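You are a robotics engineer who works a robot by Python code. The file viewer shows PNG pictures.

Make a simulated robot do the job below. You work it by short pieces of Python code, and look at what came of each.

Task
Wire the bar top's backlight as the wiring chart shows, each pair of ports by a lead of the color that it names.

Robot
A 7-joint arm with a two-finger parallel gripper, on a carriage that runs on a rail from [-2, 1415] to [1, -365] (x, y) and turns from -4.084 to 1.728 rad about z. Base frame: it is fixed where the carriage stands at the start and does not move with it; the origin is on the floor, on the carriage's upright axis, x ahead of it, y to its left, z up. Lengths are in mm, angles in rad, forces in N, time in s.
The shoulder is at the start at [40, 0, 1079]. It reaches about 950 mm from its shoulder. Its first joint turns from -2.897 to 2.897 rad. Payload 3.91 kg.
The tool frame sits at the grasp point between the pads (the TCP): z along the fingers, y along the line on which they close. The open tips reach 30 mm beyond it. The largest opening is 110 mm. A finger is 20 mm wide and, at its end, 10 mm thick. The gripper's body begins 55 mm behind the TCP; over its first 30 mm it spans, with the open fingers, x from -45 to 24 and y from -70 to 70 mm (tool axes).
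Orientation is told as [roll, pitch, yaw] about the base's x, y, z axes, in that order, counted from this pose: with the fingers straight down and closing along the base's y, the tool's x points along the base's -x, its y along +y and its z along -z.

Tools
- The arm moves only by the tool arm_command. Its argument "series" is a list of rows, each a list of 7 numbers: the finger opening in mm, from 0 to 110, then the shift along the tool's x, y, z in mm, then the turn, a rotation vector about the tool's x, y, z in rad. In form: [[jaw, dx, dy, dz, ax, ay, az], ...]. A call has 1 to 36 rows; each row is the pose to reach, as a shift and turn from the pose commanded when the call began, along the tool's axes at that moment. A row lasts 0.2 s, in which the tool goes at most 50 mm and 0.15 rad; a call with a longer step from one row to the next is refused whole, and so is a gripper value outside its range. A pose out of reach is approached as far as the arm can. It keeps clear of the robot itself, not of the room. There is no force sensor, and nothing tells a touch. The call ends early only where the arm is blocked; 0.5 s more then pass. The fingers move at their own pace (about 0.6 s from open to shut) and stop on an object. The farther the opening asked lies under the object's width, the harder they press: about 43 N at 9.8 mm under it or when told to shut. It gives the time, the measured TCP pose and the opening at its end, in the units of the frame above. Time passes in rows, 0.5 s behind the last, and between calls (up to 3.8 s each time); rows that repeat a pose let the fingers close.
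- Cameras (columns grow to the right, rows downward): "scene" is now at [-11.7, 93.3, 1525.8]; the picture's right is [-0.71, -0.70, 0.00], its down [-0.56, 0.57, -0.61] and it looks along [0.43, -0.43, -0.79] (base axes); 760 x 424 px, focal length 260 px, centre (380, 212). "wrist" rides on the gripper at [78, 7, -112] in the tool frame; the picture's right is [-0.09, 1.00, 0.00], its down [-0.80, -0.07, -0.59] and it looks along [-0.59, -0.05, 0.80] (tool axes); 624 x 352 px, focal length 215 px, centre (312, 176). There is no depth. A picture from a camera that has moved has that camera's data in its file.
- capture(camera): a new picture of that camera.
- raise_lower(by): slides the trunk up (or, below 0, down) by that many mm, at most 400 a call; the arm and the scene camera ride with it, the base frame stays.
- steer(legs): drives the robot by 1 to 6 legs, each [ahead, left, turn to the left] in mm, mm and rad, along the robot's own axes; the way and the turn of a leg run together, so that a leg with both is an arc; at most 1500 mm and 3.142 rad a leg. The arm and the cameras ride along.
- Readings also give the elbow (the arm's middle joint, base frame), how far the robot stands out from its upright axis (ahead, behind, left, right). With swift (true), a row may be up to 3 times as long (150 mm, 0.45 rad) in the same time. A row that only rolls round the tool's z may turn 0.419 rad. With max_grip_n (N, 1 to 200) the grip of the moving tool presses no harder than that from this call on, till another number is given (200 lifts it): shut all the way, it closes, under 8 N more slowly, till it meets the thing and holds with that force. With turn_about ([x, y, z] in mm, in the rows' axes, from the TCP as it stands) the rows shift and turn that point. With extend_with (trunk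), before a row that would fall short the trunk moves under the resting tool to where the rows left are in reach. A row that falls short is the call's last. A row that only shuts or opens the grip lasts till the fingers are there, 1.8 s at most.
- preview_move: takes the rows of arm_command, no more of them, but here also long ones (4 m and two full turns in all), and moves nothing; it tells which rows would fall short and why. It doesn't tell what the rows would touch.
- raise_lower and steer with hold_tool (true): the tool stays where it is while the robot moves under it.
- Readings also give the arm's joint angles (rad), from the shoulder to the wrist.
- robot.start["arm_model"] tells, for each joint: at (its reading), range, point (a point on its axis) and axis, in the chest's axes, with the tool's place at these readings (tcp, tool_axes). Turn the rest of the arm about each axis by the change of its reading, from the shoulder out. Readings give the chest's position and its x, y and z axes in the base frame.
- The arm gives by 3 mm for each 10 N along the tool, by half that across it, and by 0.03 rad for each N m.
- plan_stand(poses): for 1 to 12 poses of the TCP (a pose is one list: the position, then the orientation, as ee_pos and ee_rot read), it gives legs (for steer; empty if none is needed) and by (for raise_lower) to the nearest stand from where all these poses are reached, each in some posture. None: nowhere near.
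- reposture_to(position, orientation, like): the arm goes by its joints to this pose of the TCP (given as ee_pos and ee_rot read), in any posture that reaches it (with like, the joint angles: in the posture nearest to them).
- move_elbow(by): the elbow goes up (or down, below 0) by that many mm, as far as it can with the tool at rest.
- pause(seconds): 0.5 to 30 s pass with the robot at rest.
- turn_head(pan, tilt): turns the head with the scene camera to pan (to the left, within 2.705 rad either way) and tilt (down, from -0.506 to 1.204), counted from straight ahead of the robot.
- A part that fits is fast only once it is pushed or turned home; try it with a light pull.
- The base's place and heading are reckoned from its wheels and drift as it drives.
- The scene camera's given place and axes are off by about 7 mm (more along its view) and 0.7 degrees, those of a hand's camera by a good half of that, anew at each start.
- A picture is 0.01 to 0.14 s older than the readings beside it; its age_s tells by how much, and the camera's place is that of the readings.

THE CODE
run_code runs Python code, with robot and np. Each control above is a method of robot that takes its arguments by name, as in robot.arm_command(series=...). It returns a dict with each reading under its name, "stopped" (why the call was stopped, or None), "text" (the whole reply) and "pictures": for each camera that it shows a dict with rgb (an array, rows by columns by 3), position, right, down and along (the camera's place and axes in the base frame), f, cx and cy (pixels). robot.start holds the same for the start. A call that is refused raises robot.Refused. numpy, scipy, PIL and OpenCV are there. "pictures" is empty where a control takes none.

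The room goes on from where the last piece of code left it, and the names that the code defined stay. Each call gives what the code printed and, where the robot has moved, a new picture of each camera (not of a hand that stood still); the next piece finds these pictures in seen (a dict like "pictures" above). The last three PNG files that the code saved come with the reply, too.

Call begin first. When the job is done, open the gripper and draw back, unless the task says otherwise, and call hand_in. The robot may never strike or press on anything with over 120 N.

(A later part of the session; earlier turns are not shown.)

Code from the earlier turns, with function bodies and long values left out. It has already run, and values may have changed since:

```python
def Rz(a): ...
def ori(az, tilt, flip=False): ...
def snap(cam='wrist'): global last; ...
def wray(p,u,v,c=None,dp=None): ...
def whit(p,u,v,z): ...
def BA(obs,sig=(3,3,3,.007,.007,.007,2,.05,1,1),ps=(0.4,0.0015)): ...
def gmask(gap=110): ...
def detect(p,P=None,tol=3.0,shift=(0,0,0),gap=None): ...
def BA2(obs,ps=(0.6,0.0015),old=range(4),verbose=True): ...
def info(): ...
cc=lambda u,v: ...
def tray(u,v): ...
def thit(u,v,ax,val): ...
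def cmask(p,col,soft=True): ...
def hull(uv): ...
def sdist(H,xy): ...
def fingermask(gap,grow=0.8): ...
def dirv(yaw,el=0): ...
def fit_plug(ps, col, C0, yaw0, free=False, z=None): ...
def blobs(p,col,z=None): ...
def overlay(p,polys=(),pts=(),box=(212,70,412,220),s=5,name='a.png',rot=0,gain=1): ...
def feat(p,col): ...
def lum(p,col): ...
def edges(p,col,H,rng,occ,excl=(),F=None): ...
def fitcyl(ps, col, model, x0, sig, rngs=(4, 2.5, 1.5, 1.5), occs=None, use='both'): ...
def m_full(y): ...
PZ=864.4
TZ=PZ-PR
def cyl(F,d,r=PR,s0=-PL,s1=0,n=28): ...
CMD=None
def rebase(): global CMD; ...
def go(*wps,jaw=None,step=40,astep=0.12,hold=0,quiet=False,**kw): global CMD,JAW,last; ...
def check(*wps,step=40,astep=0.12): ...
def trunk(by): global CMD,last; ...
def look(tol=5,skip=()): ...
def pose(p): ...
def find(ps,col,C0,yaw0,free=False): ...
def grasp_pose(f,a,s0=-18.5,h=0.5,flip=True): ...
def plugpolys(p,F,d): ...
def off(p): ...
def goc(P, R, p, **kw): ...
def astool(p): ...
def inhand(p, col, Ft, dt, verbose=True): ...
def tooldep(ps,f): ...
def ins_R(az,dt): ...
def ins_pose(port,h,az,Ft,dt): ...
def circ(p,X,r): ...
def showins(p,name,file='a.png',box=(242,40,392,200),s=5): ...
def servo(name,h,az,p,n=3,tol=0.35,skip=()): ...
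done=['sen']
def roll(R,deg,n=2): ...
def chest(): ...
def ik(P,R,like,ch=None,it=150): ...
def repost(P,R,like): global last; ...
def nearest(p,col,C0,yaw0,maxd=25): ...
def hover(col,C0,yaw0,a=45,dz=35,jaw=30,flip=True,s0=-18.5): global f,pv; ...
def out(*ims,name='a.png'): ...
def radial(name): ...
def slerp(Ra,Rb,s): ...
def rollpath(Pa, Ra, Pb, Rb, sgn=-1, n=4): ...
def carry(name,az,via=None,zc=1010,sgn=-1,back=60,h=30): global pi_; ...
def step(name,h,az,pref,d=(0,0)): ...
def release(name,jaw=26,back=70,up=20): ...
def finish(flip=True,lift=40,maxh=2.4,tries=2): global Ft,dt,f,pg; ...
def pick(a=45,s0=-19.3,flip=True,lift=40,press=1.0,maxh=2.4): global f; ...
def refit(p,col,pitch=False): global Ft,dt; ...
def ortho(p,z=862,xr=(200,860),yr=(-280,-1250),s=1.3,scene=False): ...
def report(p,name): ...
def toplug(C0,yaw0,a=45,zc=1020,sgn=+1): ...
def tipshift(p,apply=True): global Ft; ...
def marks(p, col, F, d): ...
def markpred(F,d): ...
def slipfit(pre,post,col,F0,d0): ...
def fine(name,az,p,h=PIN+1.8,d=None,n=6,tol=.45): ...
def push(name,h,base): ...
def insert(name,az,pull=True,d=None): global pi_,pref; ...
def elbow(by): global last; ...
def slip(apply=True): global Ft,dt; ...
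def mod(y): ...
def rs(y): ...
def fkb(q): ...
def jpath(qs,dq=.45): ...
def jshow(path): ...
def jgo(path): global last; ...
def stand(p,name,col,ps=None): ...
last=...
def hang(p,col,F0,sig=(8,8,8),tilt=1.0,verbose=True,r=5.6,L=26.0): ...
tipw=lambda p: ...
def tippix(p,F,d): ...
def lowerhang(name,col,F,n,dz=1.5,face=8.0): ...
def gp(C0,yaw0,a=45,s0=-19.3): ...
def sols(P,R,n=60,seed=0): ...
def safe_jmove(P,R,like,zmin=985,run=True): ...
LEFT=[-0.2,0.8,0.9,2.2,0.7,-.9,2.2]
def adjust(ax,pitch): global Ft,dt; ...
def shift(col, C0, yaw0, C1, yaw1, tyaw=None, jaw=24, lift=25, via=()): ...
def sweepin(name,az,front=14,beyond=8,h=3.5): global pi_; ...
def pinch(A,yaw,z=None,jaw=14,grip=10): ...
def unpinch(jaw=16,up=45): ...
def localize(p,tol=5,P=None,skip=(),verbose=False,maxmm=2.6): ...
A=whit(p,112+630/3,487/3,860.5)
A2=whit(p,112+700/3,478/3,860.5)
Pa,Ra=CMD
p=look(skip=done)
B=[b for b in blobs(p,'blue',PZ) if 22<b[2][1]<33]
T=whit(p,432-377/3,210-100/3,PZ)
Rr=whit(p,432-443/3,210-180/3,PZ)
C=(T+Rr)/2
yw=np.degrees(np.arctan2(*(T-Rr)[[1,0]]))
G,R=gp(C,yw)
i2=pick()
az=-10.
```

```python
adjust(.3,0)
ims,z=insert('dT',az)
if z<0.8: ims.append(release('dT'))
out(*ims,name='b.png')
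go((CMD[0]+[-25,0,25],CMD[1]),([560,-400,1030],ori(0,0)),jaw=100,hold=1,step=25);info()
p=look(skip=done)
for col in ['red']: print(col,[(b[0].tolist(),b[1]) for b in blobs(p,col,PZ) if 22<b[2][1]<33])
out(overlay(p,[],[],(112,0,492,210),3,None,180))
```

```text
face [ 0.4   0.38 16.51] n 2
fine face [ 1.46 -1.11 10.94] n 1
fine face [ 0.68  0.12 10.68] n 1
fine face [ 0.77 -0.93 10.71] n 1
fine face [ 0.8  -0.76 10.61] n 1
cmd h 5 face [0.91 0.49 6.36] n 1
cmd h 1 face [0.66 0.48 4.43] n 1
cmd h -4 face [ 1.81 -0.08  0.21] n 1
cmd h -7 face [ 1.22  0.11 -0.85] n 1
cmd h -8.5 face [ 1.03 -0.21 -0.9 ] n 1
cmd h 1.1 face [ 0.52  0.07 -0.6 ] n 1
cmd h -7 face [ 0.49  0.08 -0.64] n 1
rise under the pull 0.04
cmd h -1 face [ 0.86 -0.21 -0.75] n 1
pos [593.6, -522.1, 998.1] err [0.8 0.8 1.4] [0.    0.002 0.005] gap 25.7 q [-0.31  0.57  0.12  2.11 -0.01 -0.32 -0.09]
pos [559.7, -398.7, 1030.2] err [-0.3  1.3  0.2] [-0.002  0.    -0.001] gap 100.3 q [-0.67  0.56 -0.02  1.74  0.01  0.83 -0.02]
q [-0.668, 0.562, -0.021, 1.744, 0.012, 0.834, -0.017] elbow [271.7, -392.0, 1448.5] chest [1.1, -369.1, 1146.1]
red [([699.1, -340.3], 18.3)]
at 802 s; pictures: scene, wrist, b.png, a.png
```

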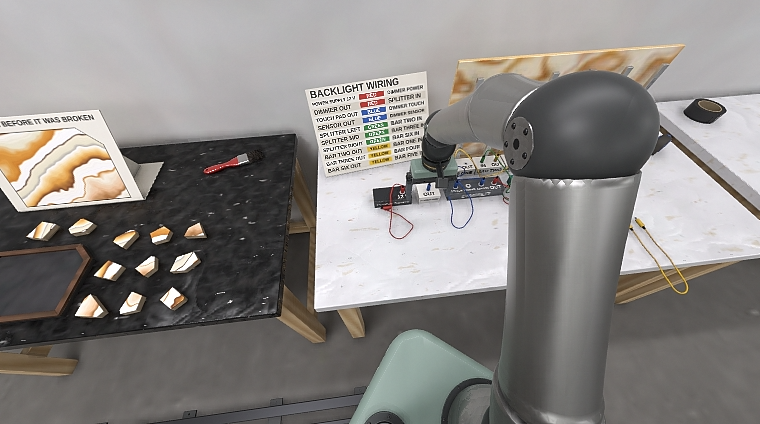

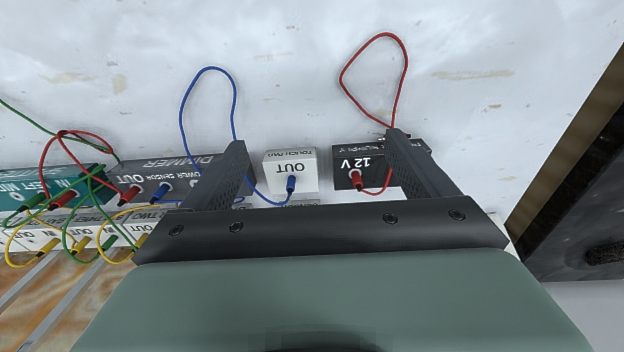

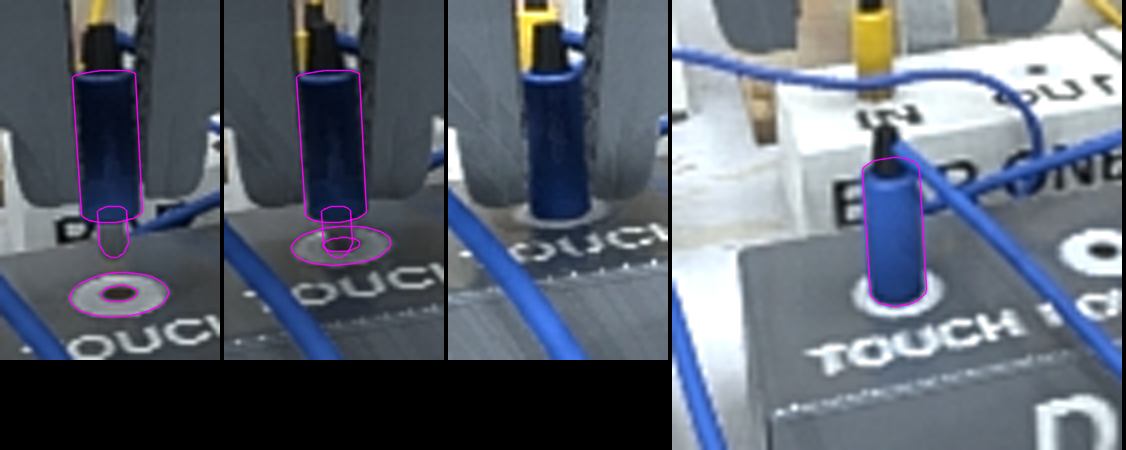

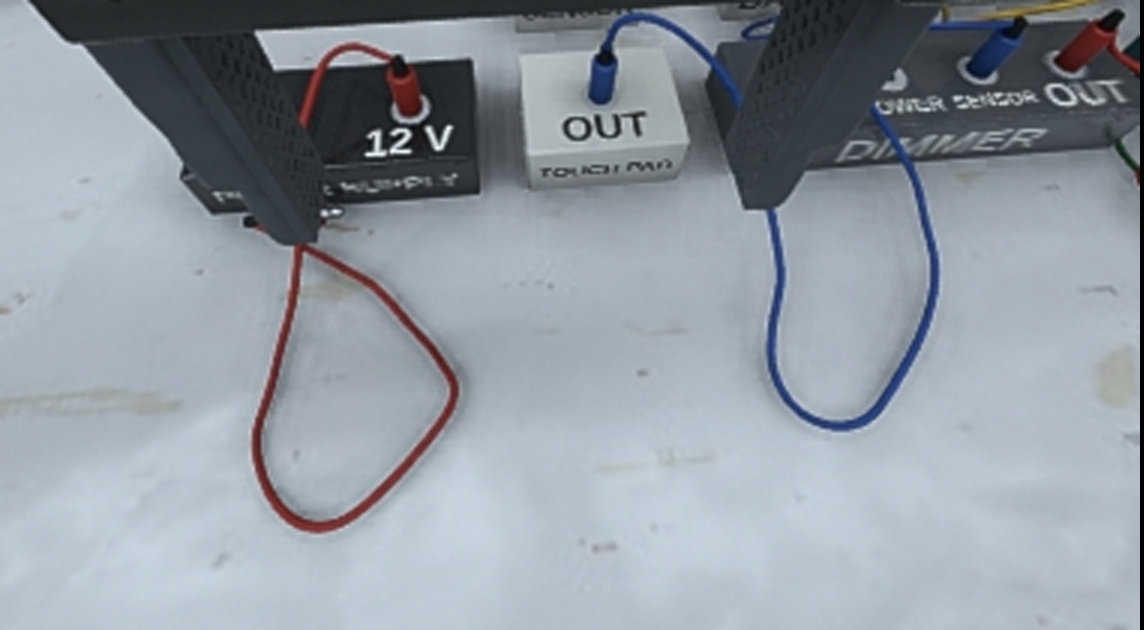

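```python
import inspect
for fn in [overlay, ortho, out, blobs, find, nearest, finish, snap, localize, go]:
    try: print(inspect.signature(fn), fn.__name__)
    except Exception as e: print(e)
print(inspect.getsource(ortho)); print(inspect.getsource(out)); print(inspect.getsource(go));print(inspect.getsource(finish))
p=look(skip=done)
s=robot.capture(camera='scene')
from PIL import Image
Image.fromarray(p['rgb']).resize((1248,704),Image.LANCZOS).save('w.png')
Image.fromarray(s['pictures']['scene']['rgb']).resize((1520,848),Image.LANCZOS).save('s.png')
```

```text
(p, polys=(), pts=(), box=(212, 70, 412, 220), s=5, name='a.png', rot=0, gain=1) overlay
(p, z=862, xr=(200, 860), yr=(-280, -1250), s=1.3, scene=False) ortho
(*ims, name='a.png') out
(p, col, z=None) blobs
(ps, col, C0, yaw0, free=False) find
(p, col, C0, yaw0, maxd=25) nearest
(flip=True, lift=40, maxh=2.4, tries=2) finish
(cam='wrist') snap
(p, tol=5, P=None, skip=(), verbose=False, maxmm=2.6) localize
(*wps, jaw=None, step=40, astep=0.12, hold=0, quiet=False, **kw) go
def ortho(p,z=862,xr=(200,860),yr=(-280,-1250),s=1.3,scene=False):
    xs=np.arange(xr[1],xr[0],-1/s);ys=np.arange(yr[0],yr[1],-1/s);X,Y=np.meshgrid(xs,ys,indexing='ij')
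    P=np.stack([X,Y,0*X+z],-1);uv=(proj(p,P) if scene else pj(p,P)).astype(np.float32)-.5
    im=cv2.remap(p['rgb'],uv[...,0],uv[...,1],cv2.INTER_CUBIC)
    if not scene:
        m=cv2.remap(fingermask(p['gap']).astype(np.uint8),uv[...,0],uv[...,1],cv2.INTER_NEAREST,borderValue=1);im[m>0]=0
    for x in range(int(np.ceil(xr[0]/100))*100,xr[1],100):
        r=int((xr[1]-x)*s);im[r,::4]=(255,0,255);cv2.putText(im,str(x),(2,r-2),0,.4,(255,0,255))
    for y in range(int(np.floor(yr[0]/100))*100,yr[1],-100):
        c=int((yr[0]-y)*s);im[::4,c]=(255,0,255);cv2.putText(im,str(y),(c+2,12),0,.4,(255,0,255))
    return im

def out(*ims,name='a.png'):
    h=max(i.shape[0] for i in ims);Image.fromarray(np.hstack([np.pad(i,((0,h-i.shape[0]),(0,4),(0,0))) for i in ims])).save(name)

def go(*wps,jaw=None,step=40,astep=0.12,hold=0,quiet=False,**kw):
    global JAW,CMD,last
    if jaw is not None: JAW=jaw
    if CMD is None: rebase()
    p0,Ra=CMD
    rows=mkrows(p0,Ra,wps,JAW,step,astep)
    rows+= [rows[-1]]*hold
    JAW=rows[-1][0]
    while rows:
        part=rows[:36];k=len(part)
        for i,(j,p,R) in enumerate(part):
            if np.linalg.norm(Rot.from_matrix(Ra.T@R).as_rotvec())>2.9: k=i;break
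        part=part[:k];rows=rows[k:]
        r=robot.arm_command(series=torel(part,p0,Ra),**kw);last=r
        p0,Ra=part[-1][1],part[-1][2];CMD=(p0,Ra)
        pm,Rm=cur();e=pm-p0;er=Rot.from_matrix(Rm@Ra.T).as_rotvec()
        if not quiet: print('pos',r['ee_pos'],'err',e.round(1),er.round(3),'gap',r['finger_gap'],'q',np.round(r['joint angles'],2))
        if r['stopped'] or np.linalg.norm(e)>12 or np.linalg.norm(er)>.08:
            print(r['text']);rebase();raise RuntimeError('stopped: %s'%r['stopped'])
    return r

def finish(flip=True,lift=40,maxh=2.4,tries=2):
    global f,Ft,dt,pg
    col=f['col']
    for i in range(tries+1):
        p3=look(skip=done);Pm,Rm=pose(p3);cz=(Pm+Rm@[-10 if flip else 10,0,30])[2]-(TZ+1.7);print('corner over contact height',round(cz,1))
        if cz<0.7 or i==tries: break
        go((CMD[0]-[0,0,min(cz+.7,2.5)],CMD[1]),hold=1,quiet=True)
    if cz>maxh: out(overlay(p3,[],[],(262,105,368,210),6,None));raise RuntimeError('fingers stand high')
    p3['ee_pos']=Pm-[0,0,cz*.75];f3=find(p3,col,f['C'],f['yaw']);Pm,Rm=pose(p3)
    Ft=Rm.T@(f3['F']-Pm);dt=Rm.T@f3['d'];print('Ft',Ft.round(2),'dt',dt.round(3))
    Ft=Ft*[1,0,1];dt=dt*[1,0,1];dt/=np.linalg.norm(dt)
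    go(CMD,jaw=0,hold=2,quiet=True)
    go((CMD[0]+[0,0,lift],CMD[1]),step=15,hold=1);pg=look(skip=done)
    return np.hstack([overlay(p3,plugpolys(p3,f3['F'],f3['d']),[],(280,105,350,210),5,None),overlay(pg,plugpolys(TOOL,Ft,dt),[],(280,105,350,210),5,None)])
at 802 s; pictures: w.png, s.png
```

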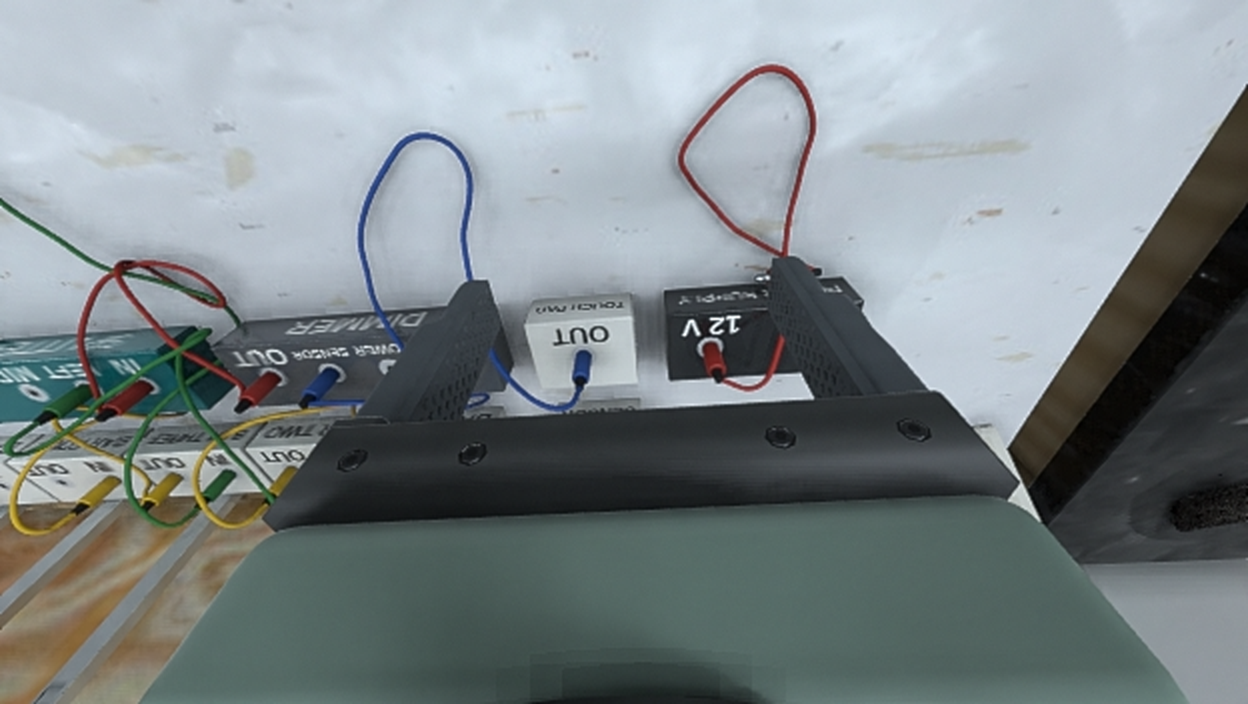

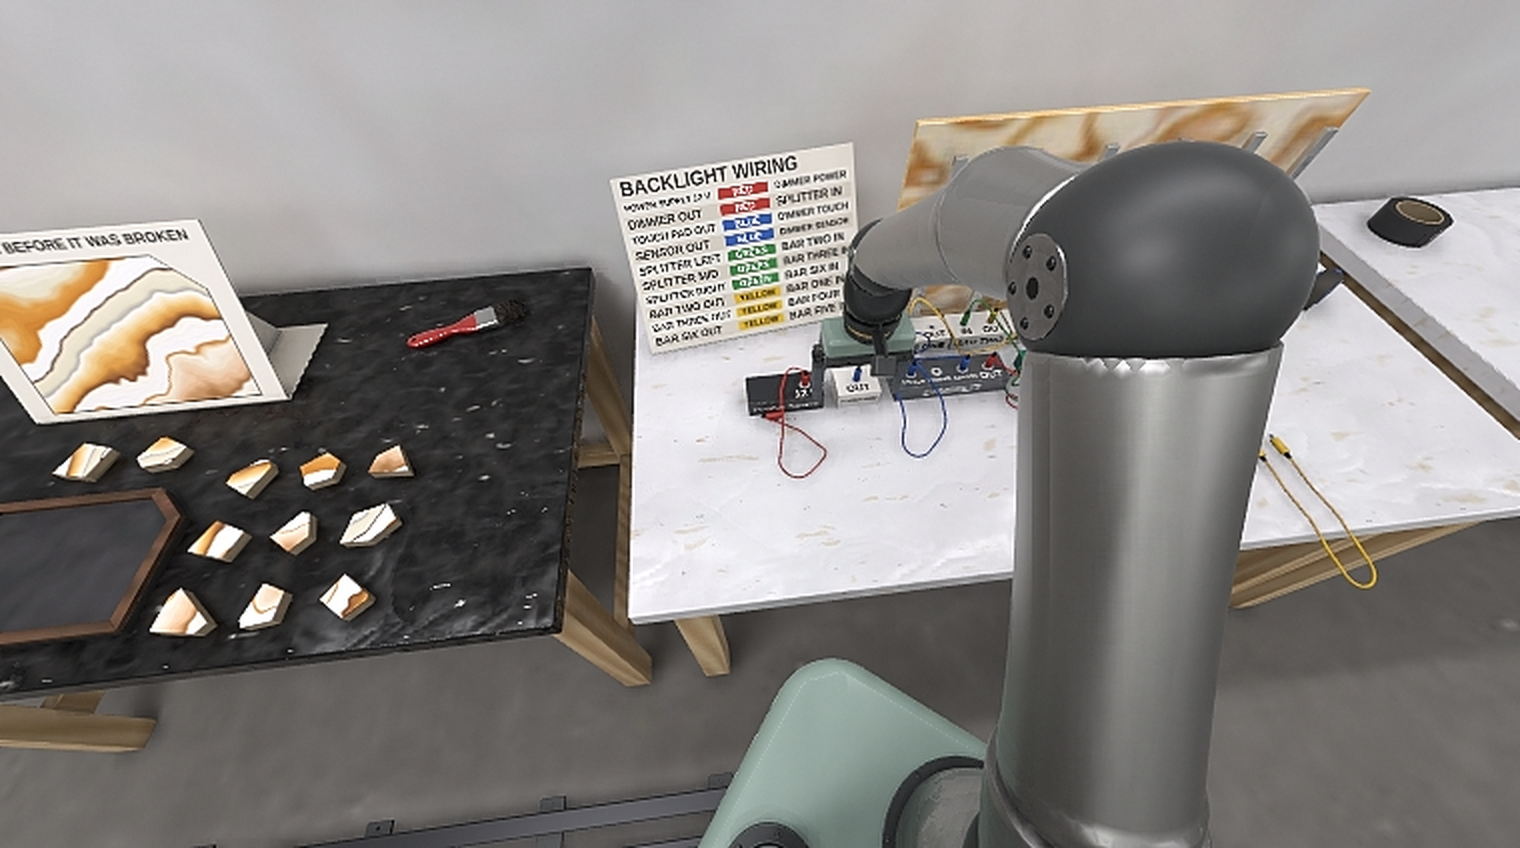

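```python
go(([545,-300,990],ori(0,0)),jaw=100,hold=1,step=30)
p=look(skip=done)
out(ortho(p,862,(440,720),(-200,-420),3.2),overlay(p,[],[],(232,40,402,200),4,None,180))
```

```text
pos [544.7, -298.1, 990.4] err [-0.3  1.9  0.4] [-0.002  0.005 -0.002] gap 100.3 q [-0.85  0.62 -0.    1.78  0.    0.75  0.18]
at 803 s; pictures: scene, wrist, a.png
```

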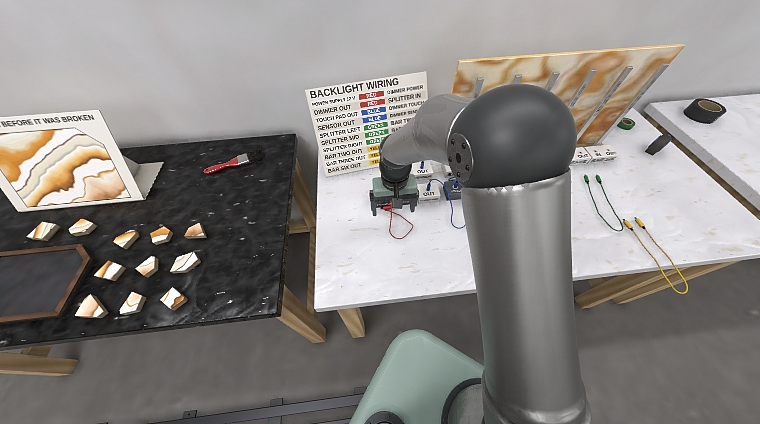

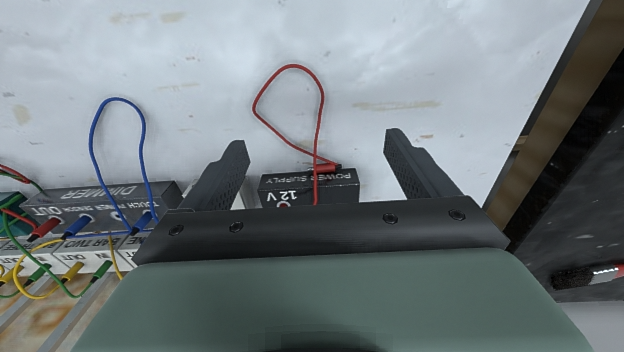

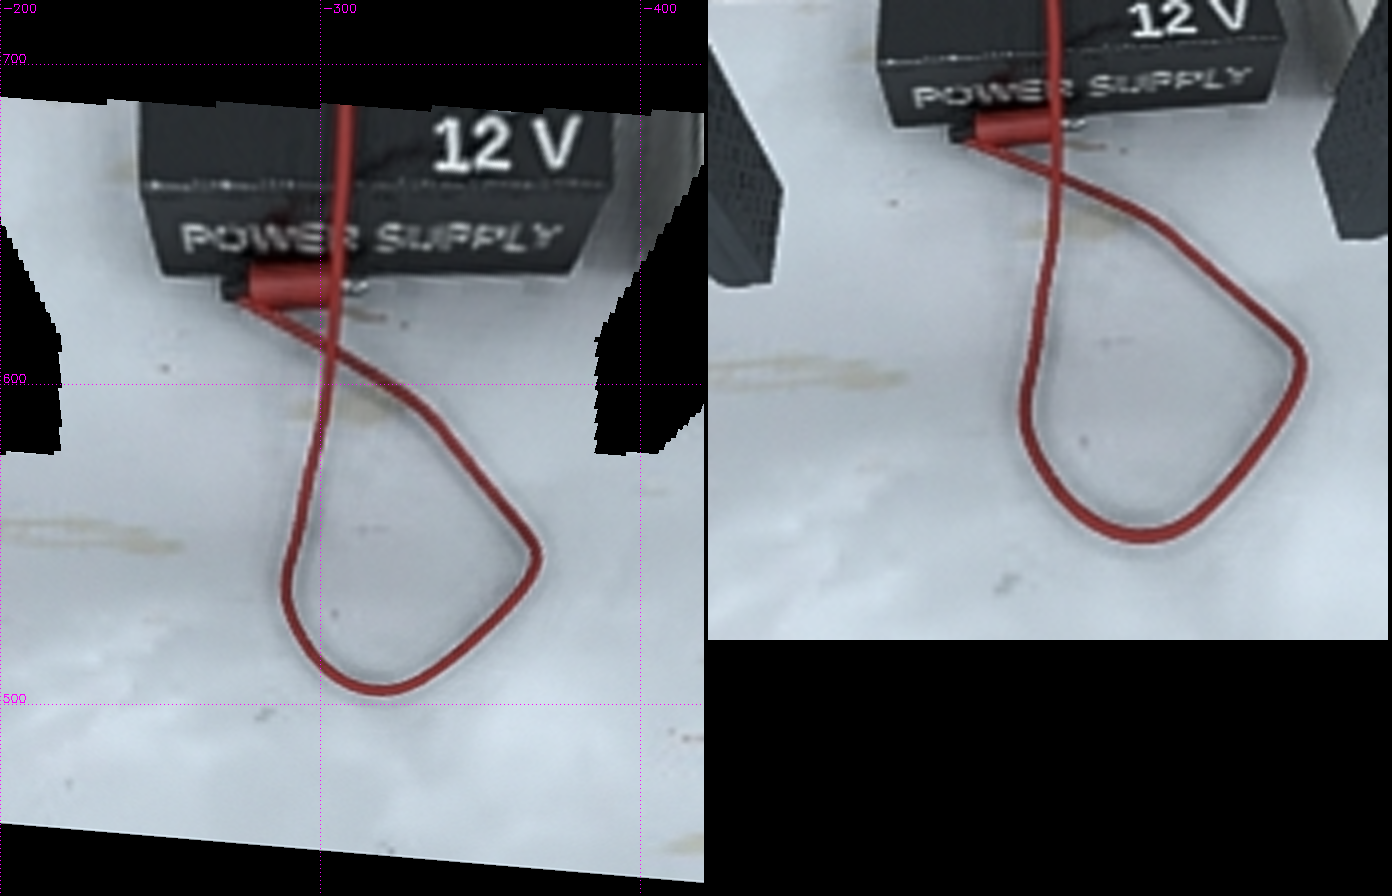

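```python
pinch(np.array([588,-337.]),40)
P,R=CMD
go((P+[0,0,3],R),(np.r_[560,-385,P[2]+3],ori(45,0)),(np.r_[520,-410,P[2]+3],ori(20,0)),(np.r_[455,-415,P[2]+2],ori(0,0)),step=15,hold=1,quiet=True)
unpinch()
go(([520,-390,1000],ori(0,0)),jaw=100,hold=1,step=30)
p=look(skip=done)
out(ortho(p,862,(380,720),(-240,-560),2.6))
print([(b[0].tolist(),b[1],b[2]) for b in blobs(p,'red',PZ)])
```

```text
pinch gap 3.0
pos [522.1, -388.0, 1000.1] err [2.1 2.  0.1] [ 0.001  0.005 -0.004] gap 99.7 q [-0.68  0.54 -0.    1.9   0.    0.71  0.01]
[([547.5, -418.9], 72.4, array([11., 26.])), ([714.8, -737.4], -52.6, array([13., 59.])), ([720.1, -869.3], -59.9, array([12., 57.])), ([968.0, -1114.4], -52.7, array([ 15., 115.])), ([982.6, -1233.4], -56.1, array([18., 87.]))]
at 815 s; pictures: scene, wrist, a.png
```

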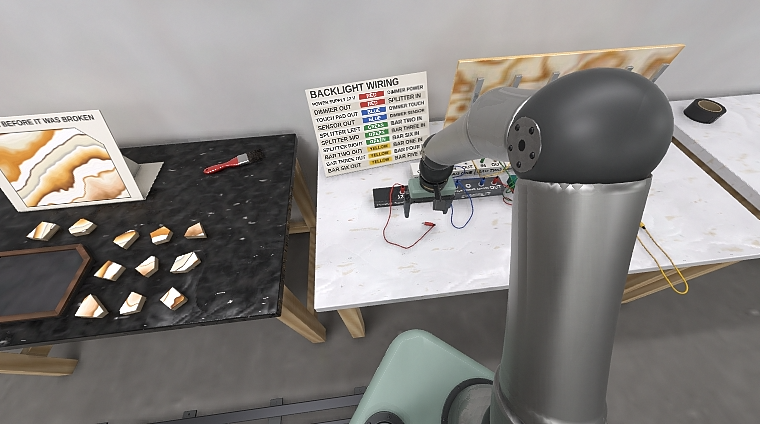

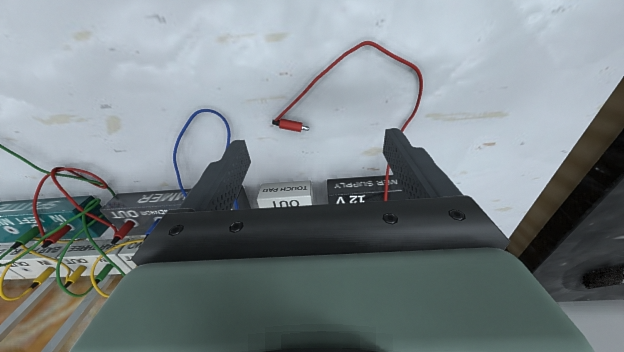

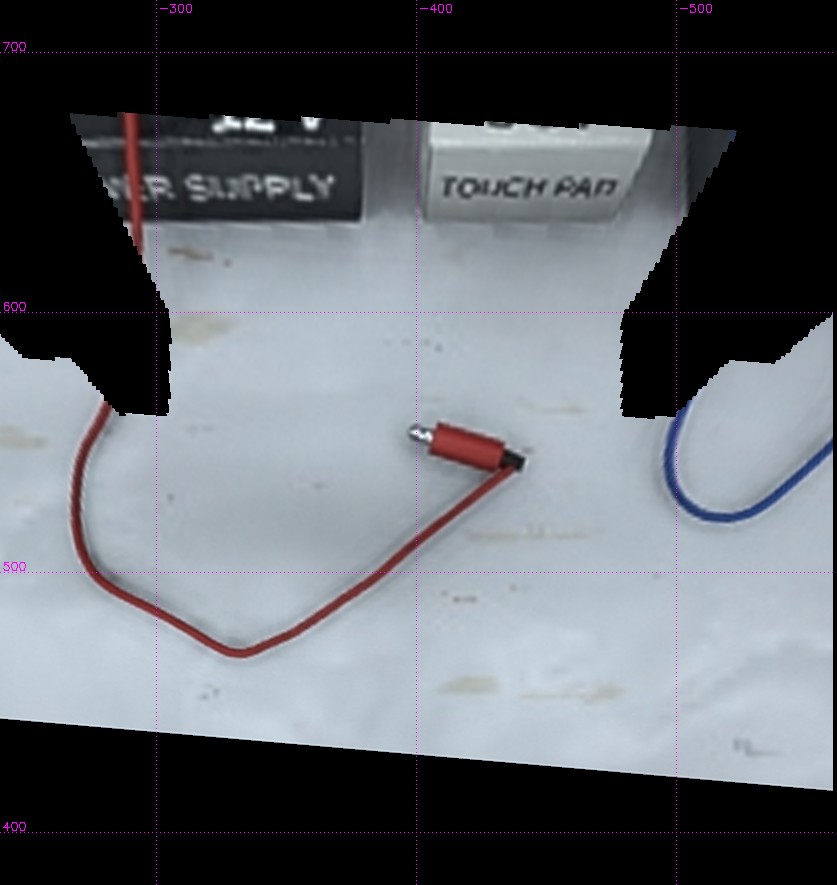

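```python
def shift2(col,C0,yaw0,C1,yaw1,tyaw=None,jaw=21,lift=12,so=5,via=()):
    ty=yaw0 if tyaw is None else tyaw
    go((np.r_[CMD[0][:2],max(CMD[0][2],985)],CMD[1]),(np.r_[C0[:2],985],ori(ty,0)),(np.r_[C0[:2],945],ori(ty,0)),jaw=jaw,hold=1,step=30,quiet=True)
    p=look(skip=done);ff=nearest(p,col,C0,yaw0);ty+=ff['yaw']-yaw0;R=ori(ty,0);T=np.r_[ff['C'][:2],TZ+2.6+30]+dirv(ff['yaw'])*so
    im=overlay(p,plugpolys(p,ff['F'],ff['d']),[],(252,50,372,170),3,None,180)
    goc(T,R,p,step=12,hold=1,quiet=True);go(CMD,jaw=0,hold=2,quiet=True);print('gap',last['finger_gap'])
    o=CMD[0]-T;R1=ori(ty+yaw1-ff['yaw'],0);T1=np.r_[C1[:2],T[2]+.5]+o+dirv(yaw1)*so
    go((CMD[0]+[0,0,lift],CMD[1]),*via,(T1+[0,0,lift],R1),(T1,R1),step=15,hold=1,quiet=True)
    go(CMD,jaw=jaw,hold=1,quiet=True);go((CMD[0]+[0,0,60],CMD[1]),step=25,hold=1)
    p=look(skip=done);print([(b[0].tolist(),b[1]) for b in blobs(p,col,PZ) if 22<b[2][1]<33])
    return np.hstack([im,overlay(p,[],[],(252,50,372,170),3,None,180)])
print(check([(np.array([547,-419,985.]),ori(72,0)),(np.array([547,-419,892.]),ori(72,0)),(np.array([585,-410,892.]),ori(-15,0))]))
out(shift2('red',np.array([547.5,-418.9]),72.4,np.array([575,-420.]),-20))
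```

```text
Traceback (most recent call last):
  File "code116", line 12, in <module>
    print(check([(np.array([547,-419,985.]),ori(72,0)),(np.array([547,-419,892.]),ori(72,0)),(np.array([585,-410,892.]),ori(-15,0))]))
          ~~~~~^^^^^^^^^^^^^^^^^^^^^^^^^^^^^^^^^^^^^^^^^^^^^^^^^^^^^^^^^^^^^^^^^^^^^^^^^^^^^^^^^^^^^^^^^^^^^^^^^^^^^^^^^^^^^^^^^^^^^^
  File "code19", line 31, in check
    p0,Ra=CMD;rows=mkrows(p0,Ra,wps,JAW,step,astep)
                   ~~~~~~^^^^^^^^^^^^^^^^^^^^^^^^^^
  File "code5", line 7, in mkrows
    p,R=np.array(wp[0],float),wp[1]
        ~~~~~~~~^^^^^^^^^^^^^
ValueError: setting an array element with a sequence. The requested array has an inhomogeneous shape after 2 dimensions. The detected shape was (2, 3) + inhomogeneous part.
at 815 s; pictures: none, as the robot has not moved
```

```python
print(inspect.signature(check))
print(check((np.array([547,-419,985.]),ori(72,0)),(np.array([547,-419,892.]),ori(72,0)),(np.array([585,-410,892.]),ori(-15,0))))
out(shift2('red',np.array([547.5,-418.9]),72.4,np.array([575,-420.]),-20))
```

```text
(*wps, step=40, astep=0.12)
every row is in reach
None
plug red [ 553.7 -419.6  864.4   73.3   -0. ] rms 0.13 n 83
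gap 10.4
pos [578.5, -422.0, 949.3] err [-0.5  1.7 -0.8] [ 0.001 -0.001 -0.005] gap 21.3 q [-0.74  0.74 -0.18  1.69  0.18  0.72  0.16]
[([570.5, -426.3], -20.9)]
at 830 s; pictures: scene, wrist, a.png
```

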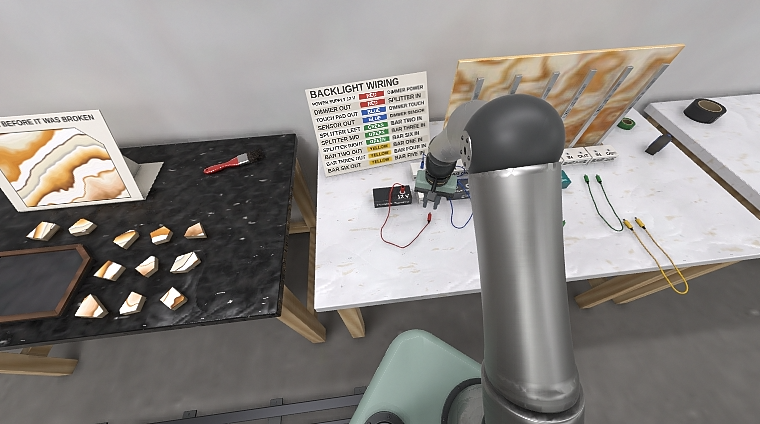

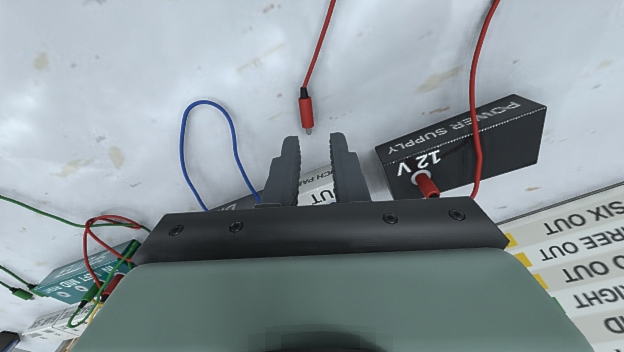

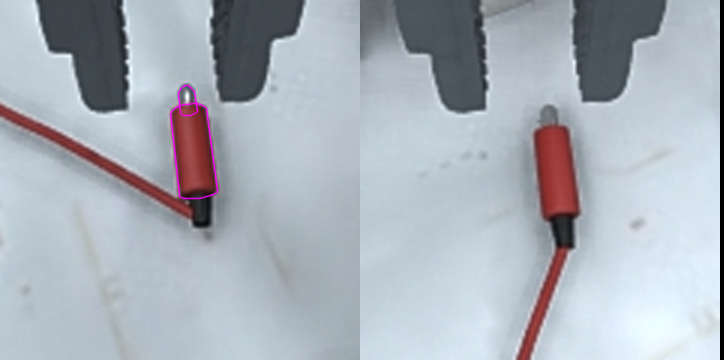

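```python
C0=np.array([570.5,-426.3]);y0=-20.9
go((np.r_[540,-420,1030.],CMD[1]),step=30,quiet=True)
G,R=gp(C0,y0);G[2]=1010
safe_jmove(G,R,LEFT,zmin=985)
out(hover('red',C0,y0,a=45,jaw=26))
```

```text
to [ 0.01  0.66  0.87  2.26  1.   -0.8   2.24] ik err 0.0 hand box [ 547. -419.  982.] [ 591. -363. 1020.]
q [0.005, 0.646, 0.862, 2.258, 1.005, -0.78, 2.239] elbow [245.3, -525.7, 1434.8] chest [0.7, -369.3, 1146.5]
pos [551.2, -419.7, 922.3] err [-1.  -0.4 -1.5] [ 0.001  0.    -0.   ] gap 26.2 q [-0.06  0.9   0.77  2.24  0.76 -0.95  2.38]
plug red [ 570.6 -431.8  864.4  -19.     0. ] rms 0.13 n 83
at 842 s; pictures: scene, wrist, a.png
```

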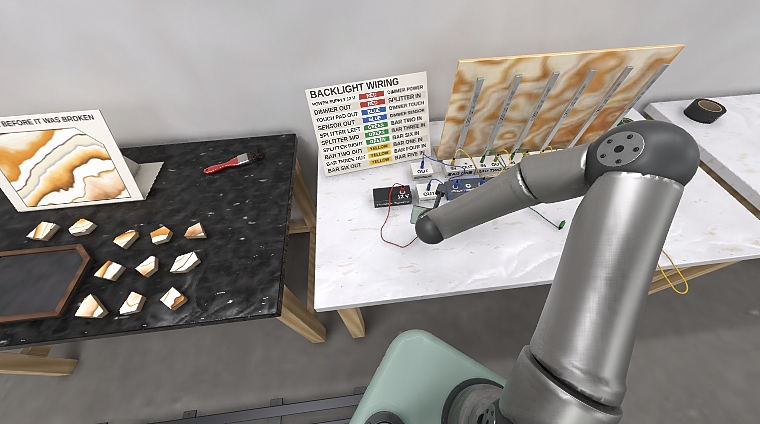

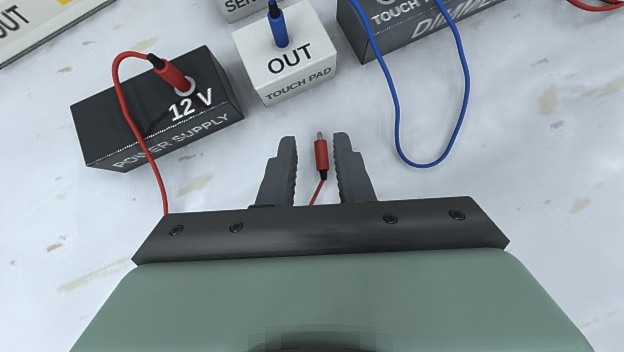

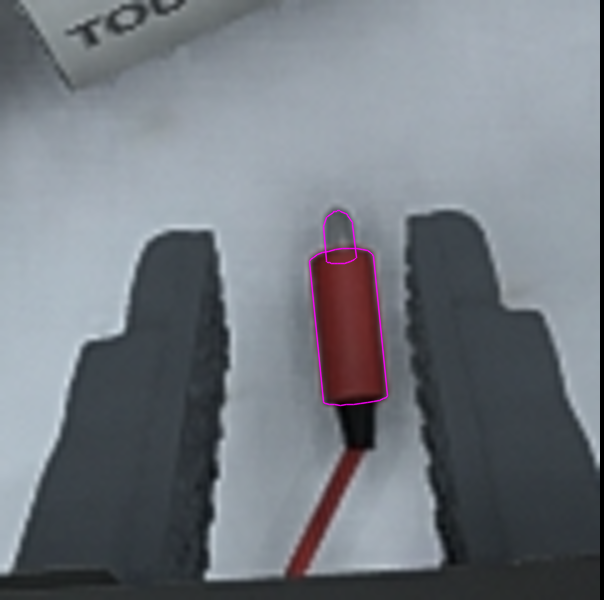

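```python
im=pick();slip(False);out(im)
```

```text
plug red [ 569.8 -432.4  864.4  -19.2    0. ] rms 0.15 n 96
corner over contact height -0.4
plug red [ 569.5 -430.7  864.4  -18.9    0. ] rms 0.12 n 100
Ft [ 6.29 -0.58 40.35] dt [ 0.705 -0.003  0.709]
pos [551.4, -425.3, 927.9] err [-0.5  1.3 -1.6] [-0.001  0.001  0.001] gap 10.4 q [-0.03  0.88  0.77  2.25  0.72 -0.91  2.37]
bias [-0.54  0.02  1.  ] moved px [-0.62 -0.71 -0.88] axial, pitch, depth [ 0.67 -0.56 -0.09] res [ 0.  -0.3  0.2  0.2 -0.1 -0.2]
tip clearance 4.7
at 846 s; pictures: scene, wrist, a.png
```

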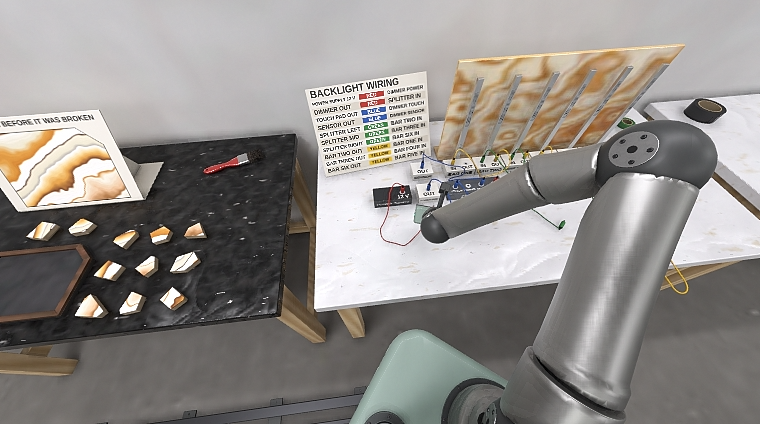

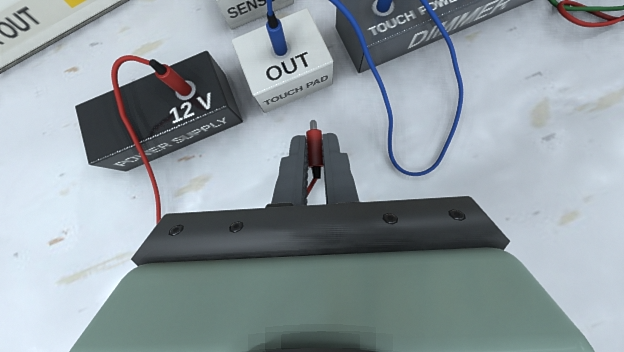

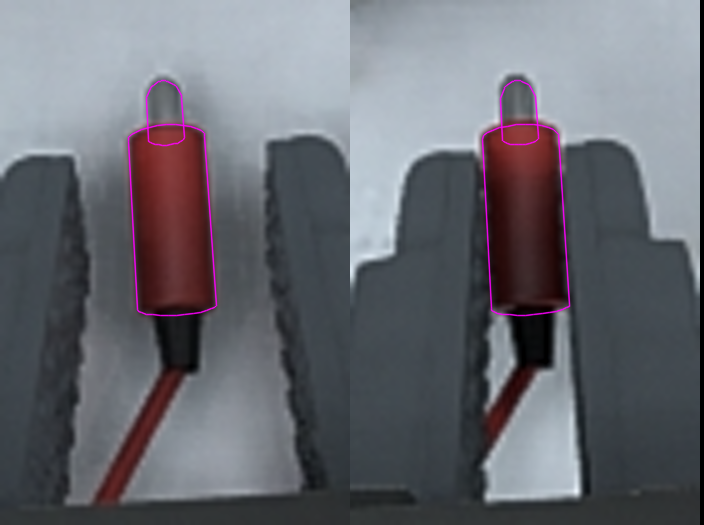

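```python
adjust(.6,-.3);az=radial('dP');print(az)
out(carry('dP',az,zc=990,sgn=-1))
```

```text
-17.61864280094604
pos [581.2, -539.3, 989.3] err [-0.3  0.5 -0.7] [-0.005 -0.003  0.004] gap 10.4 q [-0.39  0.57  0.03  2.14  0.17 -0.35  0.26]
pos [641.9, -572.6, 968.8] err [-1.   1.6  0. ] [-0.004  0.001 -0.002] gap 10.4 q [-0.43  0.72 -0.05  1.9   0.01 -0.26  0.04]
q [-0.429, 0.721, -0.054, 1.899, 0.007, -0.255, 0.042] elbow [301.4, -461.1, 1408.4] chest [0.7, -369.4, 1146.5]
face [-0.98  1.65 39.07] n 1
at 853 s; pictures: scene, wrist, a.png
```

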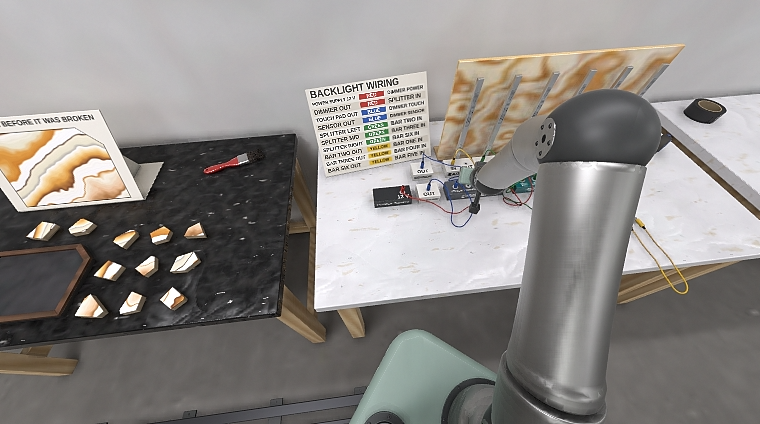

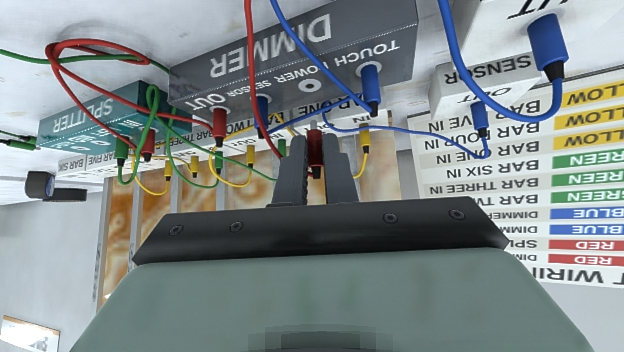

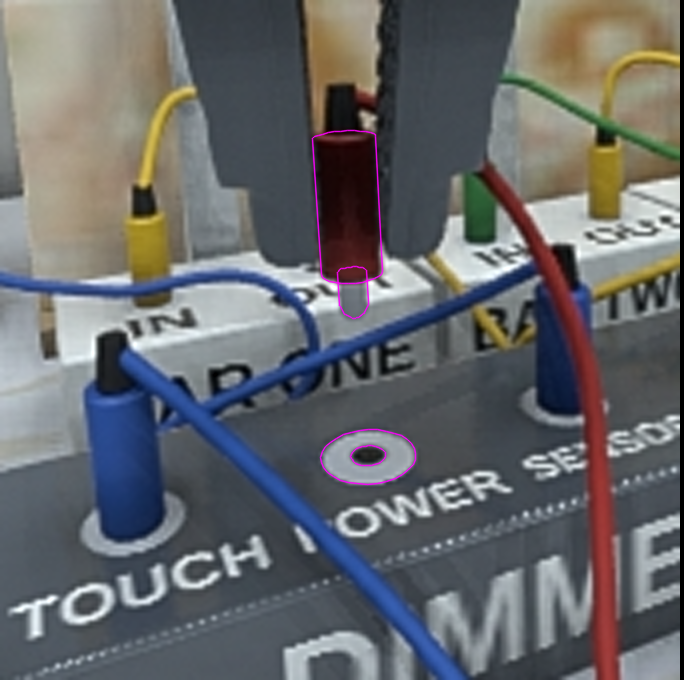

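```python
ims,z=insert('dP',az)
if z<0.8: ims.append(release('dP'))
out(*ims)
```

```text
face [ 0.62 -0.71 15.89] n 1
fine face [ 0.46 -0.5  10.62] n 0
cmd h 5 face [0.64 0.05 6.86] n 0
cmd h 1 face [ 0.09 -0.43  4.87] n 0
cmd h -4 face [ 0.66 -0.07  0.32] n 0
cmd h -7 face [ 1.32 -0.71  0.04] n 0
cmd h -8.5 face [ 0.8  -0.57  0.22] n 0
cmd h 2.2 face [ 0.92 -0.5   0.66] n 0
cmd h -7 face [ 1.34 -0.21  0.19] n 0
rise under the pull 0.47
cmd h -1 face [ 1.12 -0.99 -0.11] n 0
pos [595.5, -560.9, 998.3] err [-1.6  0.3 -0.6] [ 0.002  0.005 -0.004] gap 25.1 q [-0.41  0.58 -0.04  2.07 -0.   -0.28  0.04]
at 862 s; pictures: scene, wrist, a.png
```

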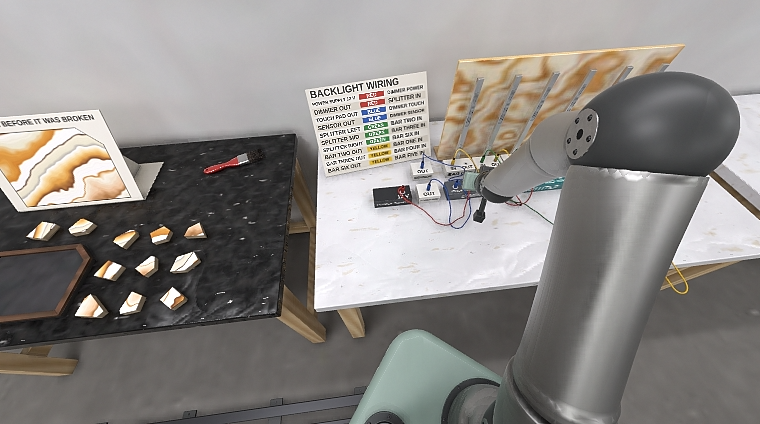

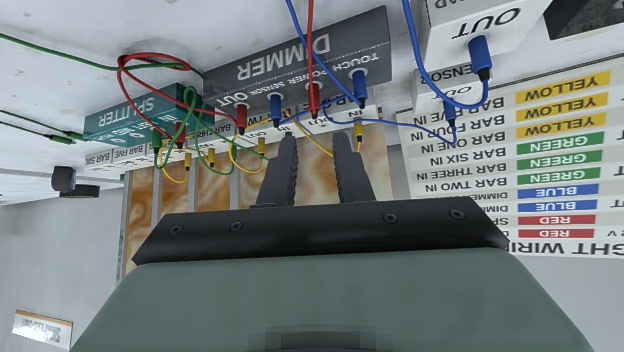

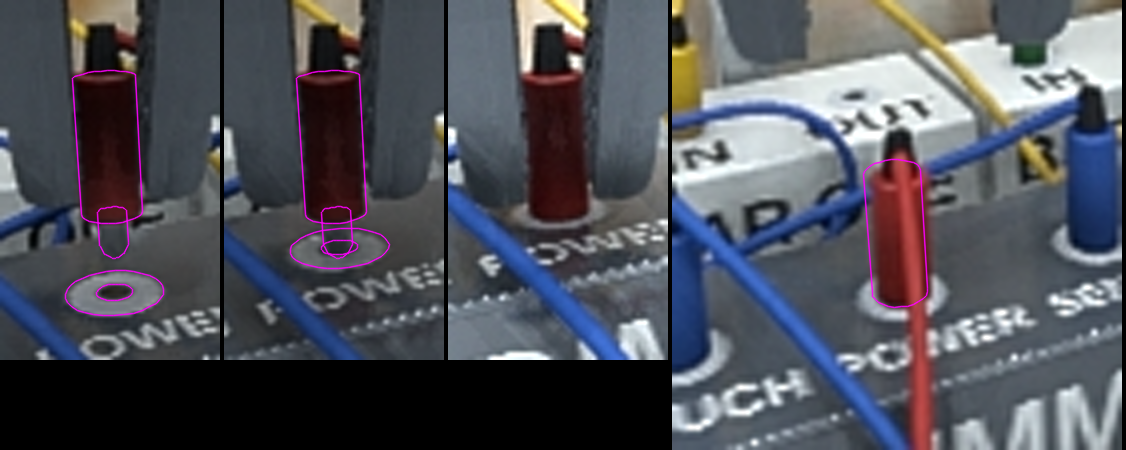

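```python
ims=[]
for pan,tilt in [(1.5,0.7),(2.6,0.6),(-2.6,0.6),(-1.4,0.6)]:
    r=robot.turn_head(pan=pan,tilt=tilt)
    s=robot.capture(camera='scene')['pictures']['scene'];ims.append(s['rgb'])
Image.fromarray(np.vstack([np.hstack(ims[:2]),np.hstack(ims[2:])])).save('a.png')
r=robot.turn_head(pan=1.1,tilt=0.75);s=robot.capture(camera='scene')['pictures']['scene'];sB=s
Image.fromarray(s['rgb'][100:330,230:560]).resize((1320,920),Image.LANCZOS).save('b.png')
```

```text
at 875 s; pictures: scene, wrist, a.png, b.png
```

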